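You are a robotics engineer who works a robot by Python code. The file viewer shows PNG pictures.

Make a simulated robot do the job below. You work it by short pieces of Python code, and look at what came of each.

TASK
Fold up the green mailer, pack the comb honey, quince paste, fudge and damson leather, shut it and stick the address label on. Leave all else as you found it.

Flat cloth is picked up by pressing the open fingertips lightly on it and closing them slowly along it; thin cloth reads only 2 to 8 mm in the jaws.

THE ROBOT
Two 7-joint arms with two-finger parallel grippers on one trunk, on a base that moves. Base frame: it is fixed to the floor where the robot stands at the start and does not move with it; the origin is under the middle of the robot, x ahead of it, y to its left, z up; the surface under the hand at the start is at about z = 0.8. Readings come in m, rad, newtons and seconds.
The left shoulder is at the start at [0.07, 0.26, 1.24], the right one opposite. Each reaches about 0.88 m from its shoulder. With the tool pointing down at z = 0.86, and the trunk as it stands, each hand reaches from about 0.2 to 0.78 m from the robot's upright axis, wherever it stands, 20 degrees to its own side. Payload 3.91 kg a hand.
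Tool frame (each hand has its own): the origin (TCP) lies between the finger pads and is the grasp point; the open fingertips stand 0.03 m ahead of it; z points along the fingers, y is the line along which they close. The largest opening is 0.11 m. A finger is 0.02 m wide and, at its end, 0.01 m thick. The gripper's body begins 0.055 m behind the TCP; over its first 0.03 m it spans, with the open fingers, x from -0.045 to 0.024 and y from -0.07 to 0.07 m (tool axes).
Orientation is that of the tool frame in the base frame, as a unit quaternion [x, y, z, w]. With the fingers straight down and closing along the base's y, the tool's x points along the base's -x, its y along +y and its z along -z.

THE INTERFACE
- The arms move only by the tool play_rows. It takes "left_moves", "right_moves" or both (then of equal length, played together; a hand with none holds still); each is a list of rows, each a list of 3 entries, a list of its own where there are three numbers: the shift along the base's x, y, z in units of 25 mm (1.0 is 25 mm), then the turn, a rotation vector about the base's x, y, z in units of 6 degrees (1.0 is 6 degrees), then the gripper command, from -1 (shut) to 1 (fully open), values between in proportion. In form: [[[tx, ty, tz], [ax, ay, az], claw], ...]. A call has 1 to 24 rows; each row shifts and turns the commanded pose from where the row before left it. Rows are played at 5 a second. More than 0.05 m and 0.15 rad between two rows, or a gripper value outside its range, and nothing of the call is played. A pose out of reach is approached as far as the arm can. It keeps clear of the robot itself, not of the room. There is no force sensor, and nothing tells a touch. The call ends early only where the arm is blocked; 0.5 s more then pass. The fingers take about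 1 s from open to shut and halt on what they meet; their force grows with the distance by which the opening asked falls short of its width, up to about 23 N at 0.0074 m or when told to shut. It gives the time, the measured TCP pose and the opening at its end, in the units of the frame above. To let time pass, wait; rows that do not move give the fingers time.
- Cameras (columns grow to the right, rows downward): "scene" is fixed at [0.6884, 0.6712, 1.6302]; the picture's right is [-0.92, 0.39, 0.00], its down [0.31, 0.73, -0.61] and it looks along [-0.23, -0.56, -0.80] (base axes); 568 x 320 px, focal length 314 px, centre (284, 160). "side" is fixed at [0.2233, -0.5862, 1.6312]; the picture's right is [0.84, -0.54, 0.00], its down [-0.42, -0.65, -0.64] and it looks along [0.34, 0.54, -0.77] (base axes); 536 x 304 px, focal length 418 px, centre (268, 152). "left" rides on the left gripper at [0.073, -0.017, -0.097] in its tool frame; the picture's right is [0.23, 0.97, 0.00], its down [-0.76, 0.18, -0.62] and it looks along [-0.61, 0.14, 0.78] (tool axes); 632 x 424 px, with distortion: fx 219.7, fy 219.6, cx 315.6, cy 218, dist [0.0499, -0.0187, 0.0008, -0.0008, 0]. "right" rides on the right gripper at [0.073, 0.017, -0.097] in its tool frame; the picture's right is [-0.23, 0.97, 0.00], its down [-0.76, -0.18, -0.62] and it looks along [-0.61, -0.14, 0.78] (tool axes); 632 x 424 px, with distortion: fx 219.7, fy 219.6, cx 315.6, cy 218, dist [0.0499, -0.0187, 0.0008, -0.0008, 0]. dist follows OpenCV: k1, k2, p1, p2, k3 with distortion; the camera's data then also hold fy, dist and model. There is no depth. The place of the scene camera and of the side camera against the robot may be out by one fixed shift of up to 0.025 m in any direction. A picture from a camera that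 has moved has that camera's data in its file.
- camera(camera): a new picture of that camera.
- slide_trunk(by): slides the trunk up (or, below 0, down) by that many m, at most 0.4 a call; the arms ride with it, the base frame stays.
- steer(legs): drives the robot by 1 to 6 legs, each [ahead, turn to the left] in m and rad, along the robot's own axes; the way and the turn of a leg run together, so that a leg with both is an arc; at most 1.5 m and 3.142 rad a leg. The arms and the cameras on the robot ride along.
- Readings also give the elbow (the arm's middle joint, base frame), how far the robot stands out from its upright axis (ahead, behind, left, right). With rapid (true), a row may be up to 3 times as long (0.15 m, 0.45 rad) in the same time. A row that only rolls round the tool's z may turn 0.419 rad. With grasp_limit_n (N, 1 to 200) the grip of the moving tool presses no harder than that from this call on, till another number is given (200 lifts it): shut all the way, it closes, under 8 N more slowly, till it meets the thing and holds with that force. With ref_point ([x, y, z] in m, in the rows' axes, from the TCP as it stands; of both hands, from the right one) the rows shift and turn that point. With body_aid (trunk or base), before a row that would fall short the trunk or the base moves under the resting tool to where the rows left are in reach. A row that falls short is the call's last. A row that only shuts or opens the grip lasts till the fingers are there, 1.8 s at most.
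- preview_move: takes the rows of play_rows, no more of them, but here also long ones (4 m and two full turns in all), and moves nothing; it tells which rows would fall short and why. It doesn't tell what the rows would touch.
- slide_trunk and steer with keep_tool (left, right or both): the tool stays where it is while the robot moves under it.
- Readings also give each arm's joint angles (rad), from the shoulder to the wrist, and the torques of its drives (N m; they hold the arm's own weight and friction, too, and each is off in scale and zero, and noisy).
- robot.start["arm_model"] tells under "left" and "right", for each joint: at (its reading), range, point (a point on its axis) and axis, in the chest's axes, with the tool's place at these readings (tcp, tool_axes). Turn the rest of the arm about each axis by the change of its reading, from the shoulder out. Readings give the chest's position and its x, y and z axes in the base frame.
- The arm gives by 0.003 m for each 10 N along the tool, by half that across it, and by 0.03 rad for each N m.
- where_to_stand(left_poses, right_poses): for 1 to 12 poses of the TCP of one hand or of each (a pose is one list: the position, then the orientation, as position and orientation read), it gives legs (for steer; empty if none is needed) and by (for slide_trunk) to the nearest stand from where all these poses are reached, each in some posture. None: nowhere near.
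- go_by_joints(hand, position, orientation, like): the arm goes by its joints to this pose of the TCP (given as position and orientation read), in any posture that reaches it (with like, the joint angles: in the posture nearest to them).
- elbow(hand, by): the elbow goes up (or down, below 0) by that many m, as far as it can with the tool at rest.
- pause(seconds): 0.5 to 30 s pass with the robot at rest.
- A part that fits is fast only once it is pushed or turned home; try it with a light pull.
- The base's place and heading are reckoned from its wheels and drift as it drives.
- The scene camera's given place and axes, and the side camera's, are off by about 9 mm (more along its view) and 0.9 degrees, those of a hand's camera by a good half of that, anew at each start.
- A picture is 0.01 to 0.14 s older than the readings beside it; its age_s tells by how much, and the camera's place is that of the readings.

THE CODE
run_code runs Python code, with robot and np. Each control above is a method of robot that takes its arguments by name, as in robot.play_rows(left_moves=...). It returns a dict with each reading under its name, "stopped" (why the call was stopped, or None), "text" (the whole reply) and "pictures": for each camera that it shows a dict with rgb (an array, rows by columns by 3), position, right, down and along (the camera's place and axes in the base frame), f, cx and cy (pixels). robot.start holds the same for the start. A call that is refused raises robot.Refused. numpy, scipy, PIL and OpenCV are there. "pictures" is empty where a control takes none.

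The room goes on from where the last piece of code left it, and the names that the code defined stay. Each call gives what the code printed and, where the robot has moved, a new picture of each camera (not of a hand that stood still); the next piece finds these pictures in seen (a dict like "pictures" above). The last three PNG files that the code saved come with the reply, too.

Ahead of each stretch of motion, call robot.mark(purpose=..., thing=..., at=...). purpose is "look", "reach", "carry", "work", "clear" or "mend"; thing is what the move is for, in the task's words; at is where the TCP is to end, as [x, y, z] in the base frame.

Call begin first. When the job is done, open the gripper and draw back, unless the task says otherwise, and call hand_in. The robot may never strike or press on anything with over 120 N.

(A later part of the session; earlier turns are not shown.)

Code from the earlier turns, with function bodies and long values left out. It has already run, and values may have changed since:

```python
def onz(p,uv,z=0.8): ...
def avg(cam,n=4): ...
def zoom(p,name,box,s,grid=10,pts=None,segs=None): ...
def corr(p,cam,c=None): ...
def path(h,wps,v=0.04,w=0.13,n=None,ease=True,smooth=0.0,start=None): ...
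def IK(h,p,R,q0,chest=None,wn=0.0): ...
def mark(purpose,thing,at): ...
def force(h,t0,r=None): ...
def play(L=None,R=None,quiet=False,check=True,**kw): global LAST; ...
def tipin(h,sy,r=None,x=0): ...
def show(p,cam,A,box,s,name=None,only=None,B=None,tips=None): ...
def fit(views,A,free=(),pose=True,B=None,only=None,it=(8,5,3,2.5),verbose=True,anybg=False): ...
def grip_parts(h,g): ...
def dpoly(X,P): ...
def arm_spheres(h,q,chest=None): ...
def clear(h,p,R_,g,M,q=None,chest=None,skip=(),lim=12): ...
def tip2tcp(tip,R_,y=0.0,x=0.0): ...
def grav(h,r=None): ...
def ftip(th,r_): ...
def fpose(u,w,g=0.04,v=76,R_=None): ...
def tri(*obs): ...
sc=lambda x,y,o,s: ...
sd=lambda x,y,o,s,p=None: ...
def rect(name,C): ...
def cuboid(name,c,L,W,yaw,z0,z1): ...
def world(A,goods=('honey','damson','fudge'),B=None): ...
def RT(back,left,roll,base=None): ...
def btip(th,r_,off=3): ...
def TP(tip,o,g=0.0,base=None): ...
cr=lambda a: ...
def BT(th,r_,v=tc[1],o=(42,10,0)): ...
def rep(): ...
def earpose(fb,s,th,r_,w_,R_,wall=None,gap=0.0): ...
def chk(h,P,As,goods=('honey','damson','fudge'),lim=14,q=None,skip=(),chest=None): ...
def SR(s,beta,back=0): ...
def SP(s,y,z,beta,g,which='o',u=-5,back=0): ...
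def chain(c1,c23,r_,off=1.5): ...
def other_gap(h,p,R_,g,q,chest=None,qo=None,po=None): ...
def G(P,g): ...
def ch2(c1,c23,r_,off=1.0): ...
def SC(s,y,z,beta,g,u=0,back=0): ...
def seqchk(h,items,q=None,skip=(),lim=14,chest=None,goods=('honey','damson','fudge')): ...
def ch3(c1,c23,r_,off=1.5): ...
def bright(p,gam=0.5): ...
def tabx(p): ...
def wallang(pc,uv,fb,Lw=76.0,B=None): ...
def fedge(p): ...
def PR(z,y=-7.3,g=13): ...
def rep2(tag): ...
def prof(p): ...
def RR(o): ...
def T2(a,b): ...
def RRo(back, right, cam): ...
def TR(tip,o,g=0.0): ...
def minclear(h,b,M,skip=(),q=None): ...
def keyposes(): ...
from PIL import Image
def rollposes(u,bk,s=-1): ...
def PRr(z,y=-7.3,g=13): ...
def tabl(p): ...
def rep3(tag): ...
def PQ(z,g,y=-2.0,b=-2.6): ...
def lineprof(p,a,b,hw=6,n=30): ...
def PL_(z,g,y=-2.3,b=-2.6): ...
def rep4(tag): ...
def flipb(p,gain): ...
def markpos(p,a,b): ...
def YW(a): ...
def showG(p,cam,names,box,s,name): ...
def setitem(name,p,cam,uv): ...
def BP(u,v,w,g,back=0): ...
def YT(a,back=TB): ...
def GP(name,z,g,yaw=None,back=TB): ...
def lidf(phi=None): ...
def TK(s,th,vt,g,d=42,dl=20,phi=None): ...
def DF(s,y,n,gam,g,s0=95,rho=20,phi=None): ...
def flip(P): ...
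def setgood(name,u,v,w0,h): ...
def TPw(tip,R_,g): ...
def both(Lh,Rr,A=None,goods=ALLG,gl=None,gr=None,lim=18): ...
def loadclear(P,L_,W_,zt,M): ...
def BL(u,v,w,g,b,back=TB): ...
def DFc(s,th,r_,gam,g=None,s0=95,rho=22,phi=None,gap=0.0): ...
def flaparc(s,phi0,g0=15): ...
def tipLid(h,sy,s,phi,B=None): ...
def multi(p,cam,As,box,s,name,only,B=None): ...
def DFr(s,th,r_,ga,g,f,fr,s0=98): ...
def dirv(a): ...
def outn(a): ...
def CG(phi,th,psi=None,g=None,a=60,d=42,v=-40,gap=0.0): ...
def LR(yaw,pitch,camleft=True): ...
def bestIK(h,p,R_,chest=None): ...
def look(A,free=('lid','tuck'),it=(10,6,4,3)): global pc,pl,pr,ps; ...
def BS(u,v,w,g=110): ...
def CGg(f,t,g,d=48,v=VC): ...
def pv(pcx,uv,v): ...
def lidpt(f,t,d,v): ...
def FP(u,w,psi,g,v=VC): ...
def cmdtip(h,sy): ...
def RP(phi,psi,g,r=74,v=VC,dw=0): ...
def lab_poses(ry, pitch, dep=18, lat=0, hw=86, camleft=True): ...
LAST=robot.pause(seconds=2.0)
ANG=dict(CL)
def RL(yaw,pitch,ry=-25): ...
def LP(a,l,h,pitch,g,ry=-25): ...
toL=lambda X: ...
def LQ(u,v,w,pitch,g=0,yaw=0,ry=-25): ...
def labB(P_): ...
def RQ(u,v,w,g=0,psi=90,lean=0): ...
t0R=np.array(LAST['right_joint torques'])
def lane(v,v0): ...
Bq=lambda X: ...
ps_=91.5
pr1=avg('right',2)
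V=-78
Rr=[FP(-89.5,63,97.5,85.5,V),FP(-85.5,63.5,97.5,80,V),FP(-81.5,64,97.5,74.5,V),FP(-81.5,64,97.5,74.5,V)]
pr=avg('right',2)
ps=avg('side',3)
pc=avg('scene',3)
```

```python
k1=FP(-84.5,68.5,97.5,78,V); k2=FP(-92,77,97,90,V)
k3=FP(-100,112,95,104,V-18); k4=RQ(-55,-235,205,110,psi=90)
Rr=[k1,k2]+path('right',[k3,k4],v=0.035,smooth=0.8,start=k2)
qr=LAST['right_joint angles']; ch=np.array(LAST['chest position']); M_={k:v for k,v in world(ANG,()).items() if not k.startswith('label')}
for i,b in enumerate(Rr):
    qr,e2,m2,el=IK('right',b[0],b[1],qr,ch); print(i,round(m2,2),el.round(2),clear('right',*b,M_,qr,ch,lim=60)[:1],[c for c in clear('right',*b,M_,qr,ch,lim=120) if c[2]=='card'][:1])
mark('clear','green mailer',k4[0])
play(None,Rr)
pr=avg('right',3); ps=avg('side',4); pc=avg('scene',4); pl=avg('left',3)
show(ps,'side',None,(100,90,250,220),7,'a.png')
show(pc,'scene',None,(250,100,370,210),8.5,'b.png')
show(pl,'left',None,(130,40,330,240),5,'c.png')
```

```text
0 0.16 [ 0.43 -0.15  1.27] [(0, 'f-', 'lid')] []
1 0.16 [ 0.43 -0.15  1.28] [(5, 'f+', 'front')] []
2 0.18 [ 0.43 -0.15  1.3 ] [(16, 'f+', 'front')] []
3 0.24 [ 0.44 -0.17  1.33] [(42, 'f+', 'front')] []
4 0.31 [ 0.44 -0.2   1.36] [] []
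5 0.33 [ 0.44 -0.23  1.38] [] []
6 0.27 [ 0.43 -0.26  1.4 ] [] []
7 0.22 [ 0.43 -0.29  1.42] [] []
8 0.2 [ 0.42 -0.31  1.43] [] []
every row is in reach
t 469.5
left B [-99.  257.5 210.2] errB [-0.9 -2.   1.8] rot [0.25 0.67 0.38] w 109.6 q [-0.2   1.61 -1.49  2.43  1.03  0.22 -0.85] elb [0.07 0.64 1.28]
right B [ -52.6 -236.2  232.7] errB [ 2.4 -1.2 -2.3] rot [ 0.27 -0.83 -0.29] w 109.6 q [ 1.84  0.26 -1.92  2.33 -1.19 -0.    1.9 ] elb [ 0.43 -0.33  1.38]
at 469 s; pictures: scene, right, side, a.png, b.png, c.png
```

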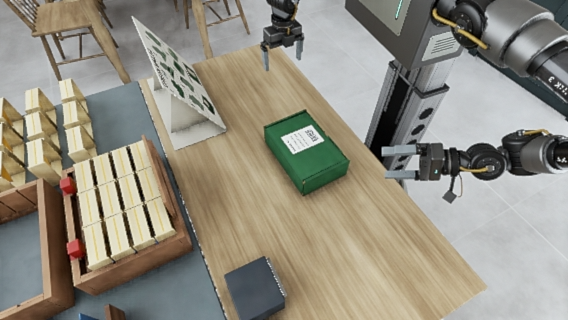

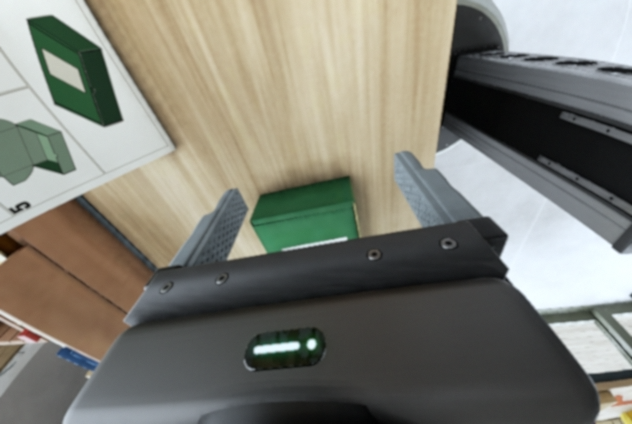

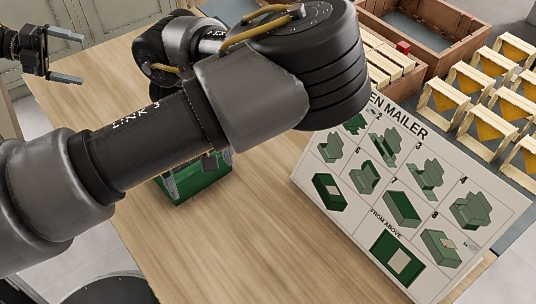

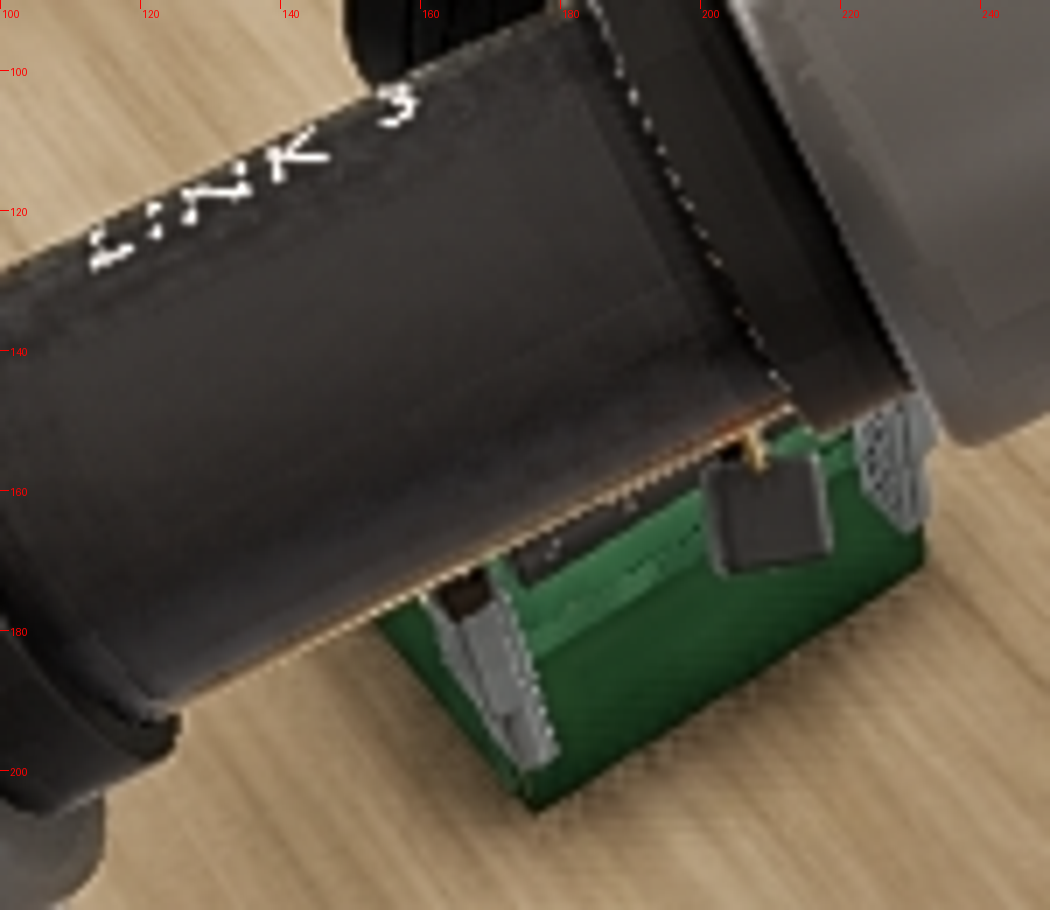

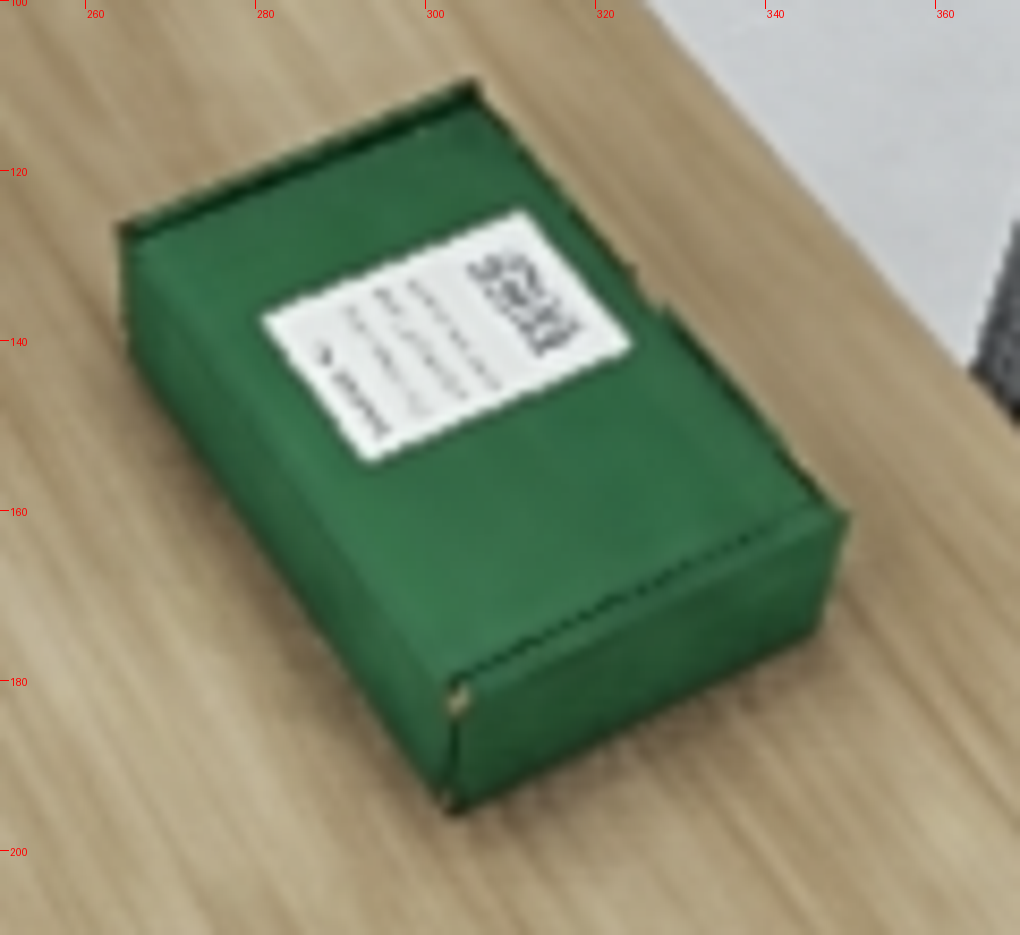

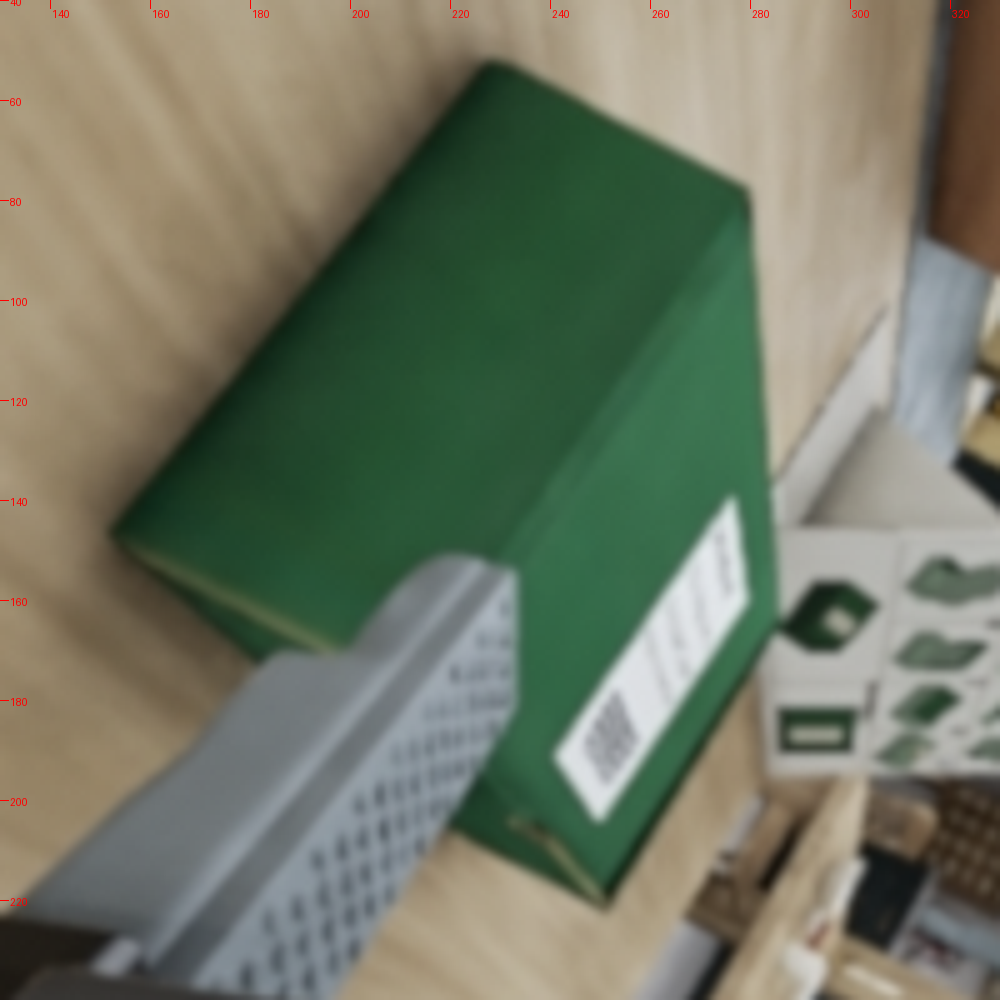

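```python
pc0=pc
LAST=robot.pause(seconds=5.0)
pc=avg('scene',4); ps=avg('side',3); pl=avg('left',3)
d=np.abs(pc['rgb'].astype(float)-pc0['rgb'])[100:210,250:370]; print('change over box: mean',d.mean().round(2),'max',d.max())
a1,b1=fit([('scene',pc),('left',pl)],ANG,free=['back'],only=['oR','oL','back','front'],it=(5,4,3))
pcc=corr(pc,'scene')
print('label',[Bq(onz(pcc,uv,z)) for uv,z in(((280.5,137.3),0.8795),((293.3,154.5),0.8795),((324.5,140.5),0.8765),((311.5,124.3),0.8765))])
S=robot.start['pictures']
im=np.vstack([S['scene']['rgb'],pc['rgb']]); Image.fromarray(im).resize((im.shape[1]*2,im.shape[0]*2),Image.BICUBIC).save('a.png')
im=np.vstack([S['side']['rgb'],ps['rgb']]); Image.fromarray(im).resize((im.shape[1]*2,im.shape[0]*2),Image.BICUBIC).save('b.png')
show(pc,'scene',None,(250,100,370,210),8.5,'c.png')
```

```text
change over box: mean 1.25 max 25.0
n [156, 59] rms 1.31 dx [ 1.3  0.8 -0.2  2.6] sd [0.4 0.2 0.2 1.3] {'front': 85.5, 'back': np.float64(92.7), 'lid': 90, 'tuck': 90, 'efL': 90, 'efR': 90, 'dL': 91, 'dR': 93, 'ebL': 90, 'ebR': 90, 'oL': 90, 'iL': 180, 'oR': 90, 'iR': 180} [0.3941 0.1221 0.8   ] 7.12
label [array([ 56.6, -56.6,  79.5]), array([56.2, 23. , 79.5]), array([-59.5,  22.2,  76.5]), array([-61.1, -57. ,  76.5])]
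at 474 s; pictures: scene, side, a.png, b.png, c.png
```

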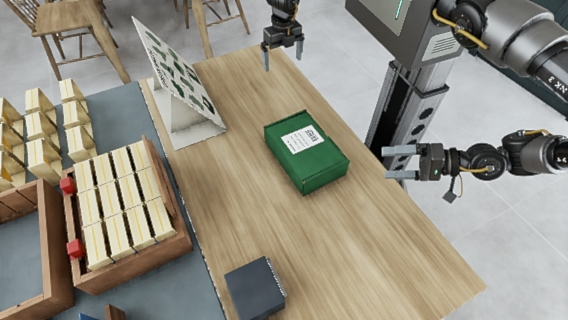

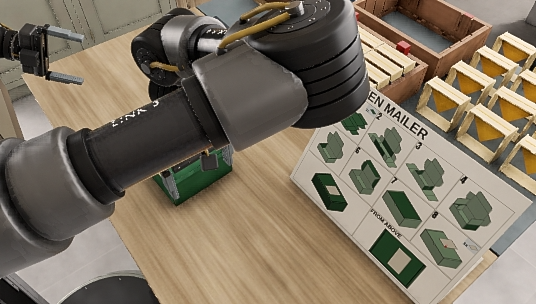

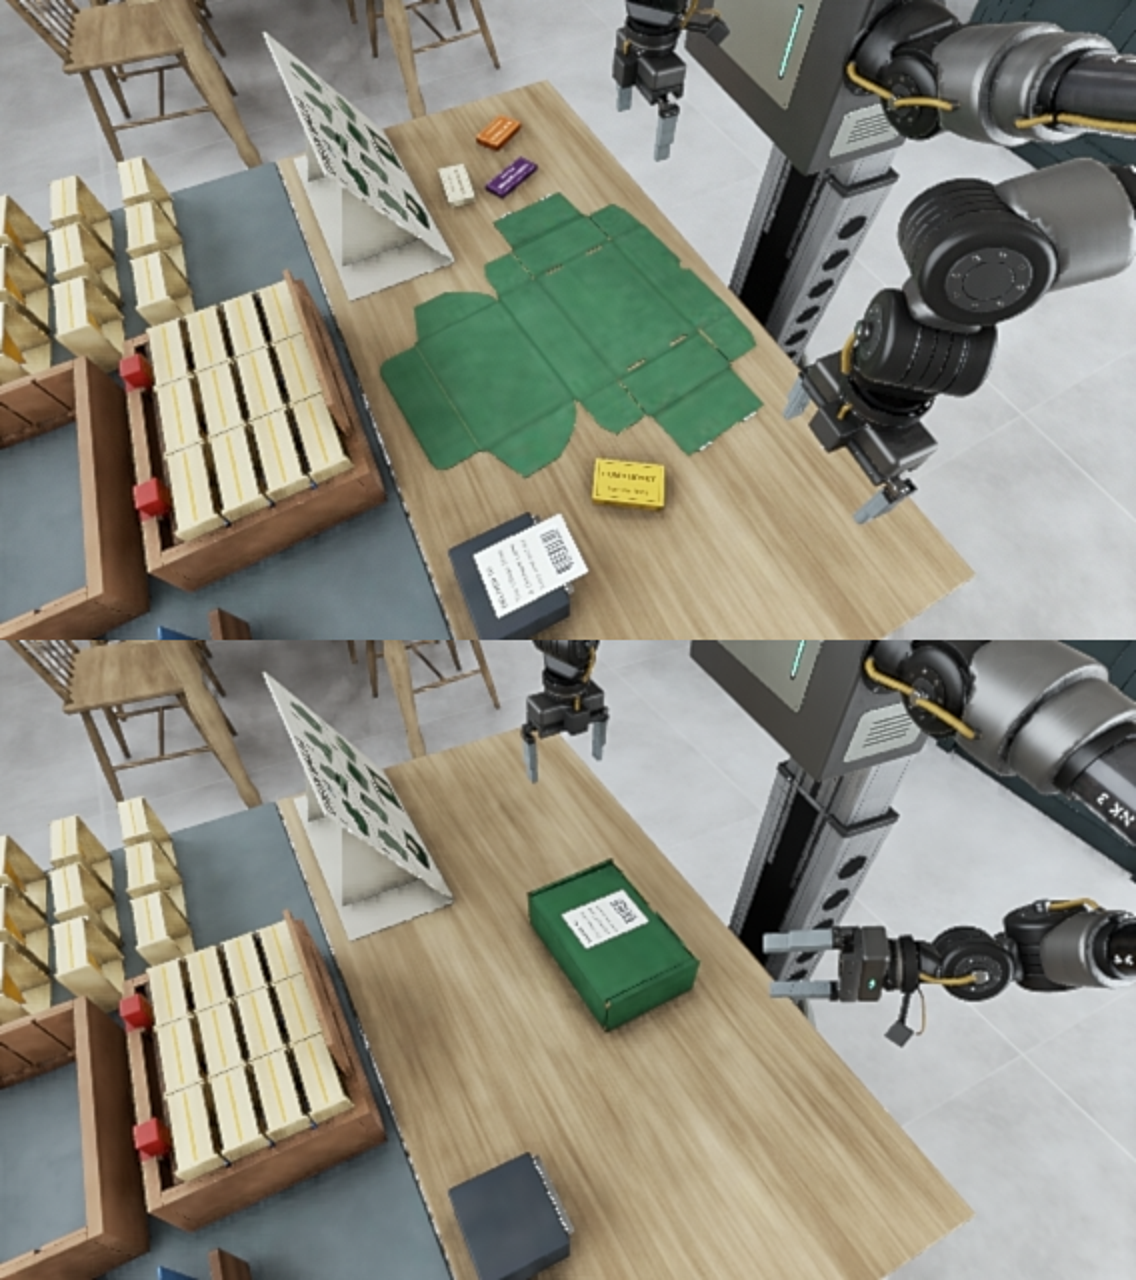

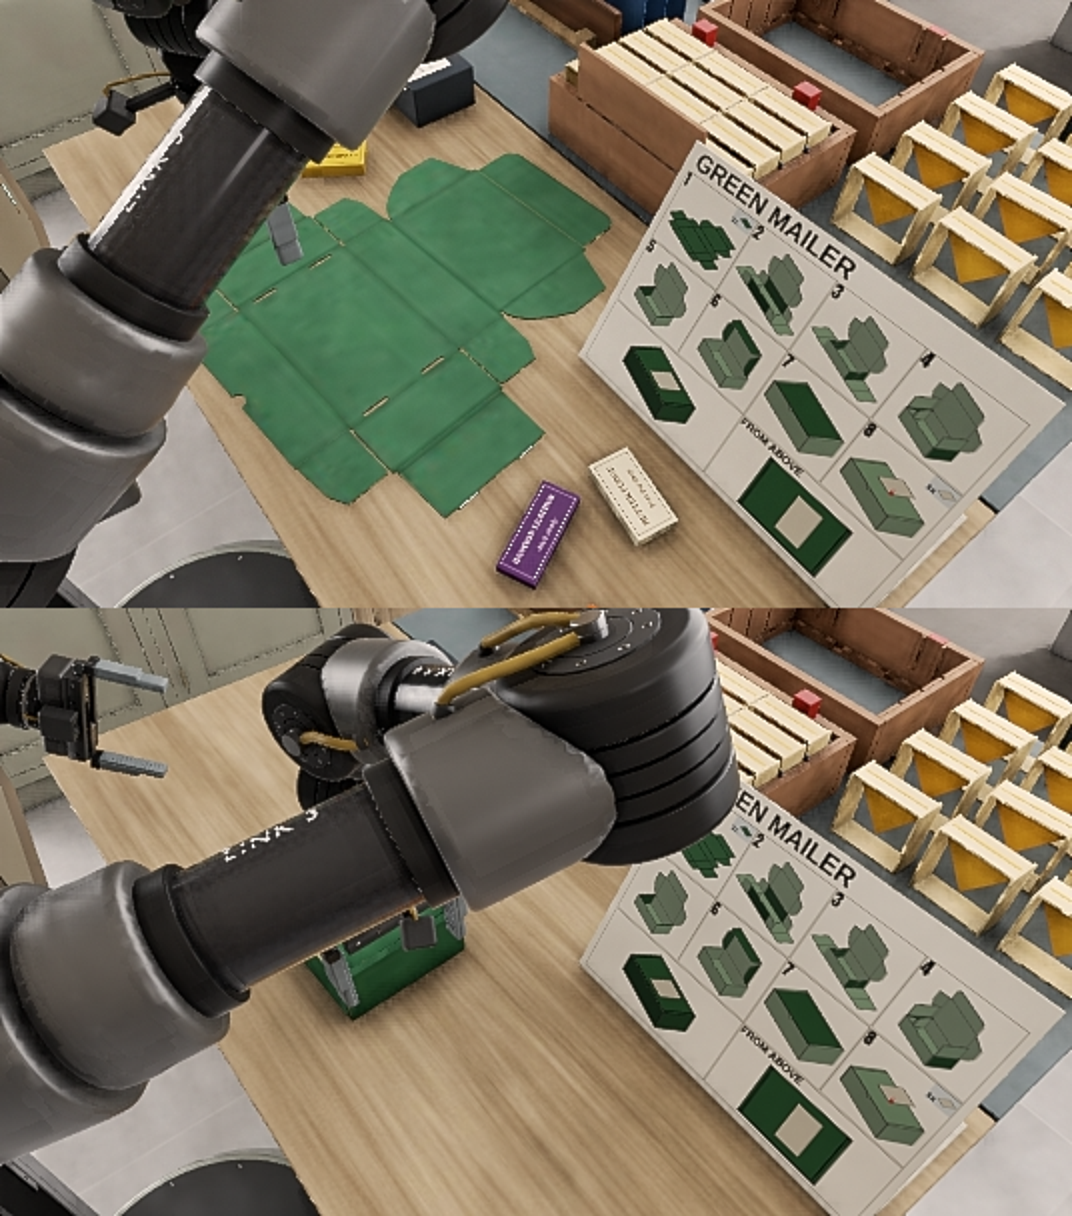

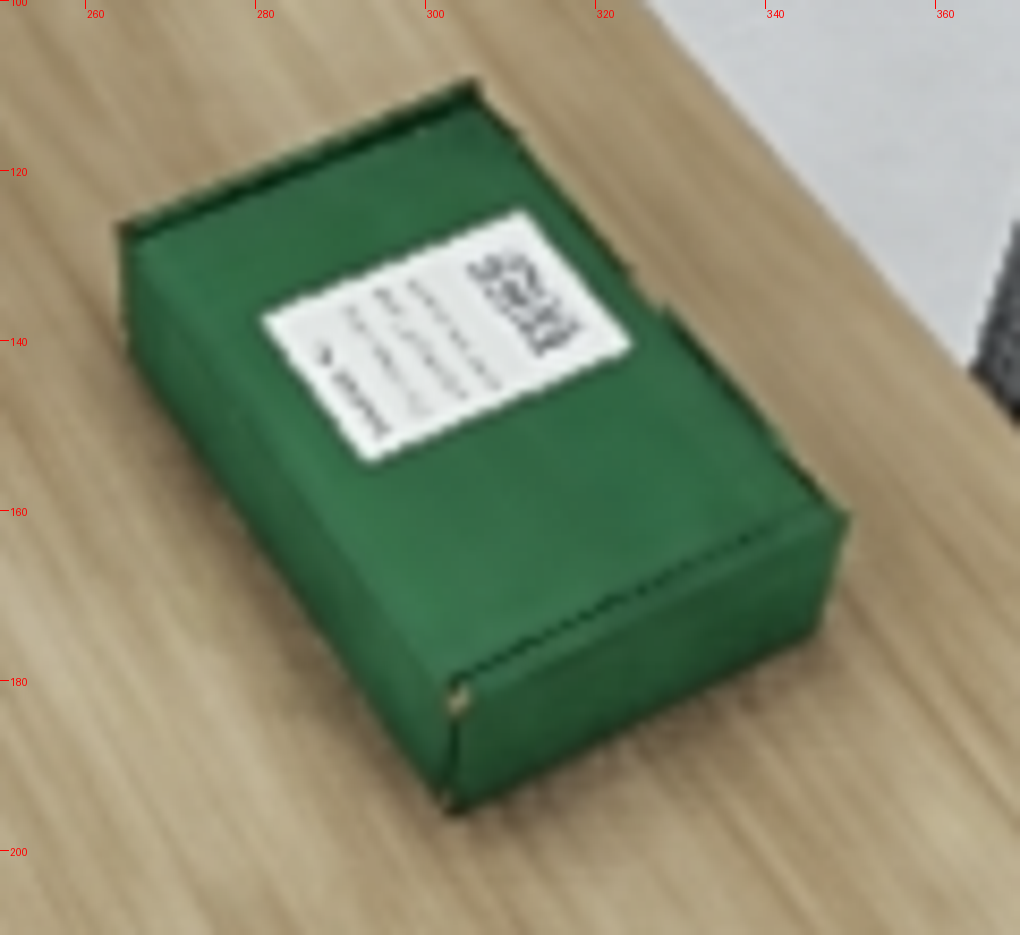

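Request:
hand_in()

```text
Handed in.
```

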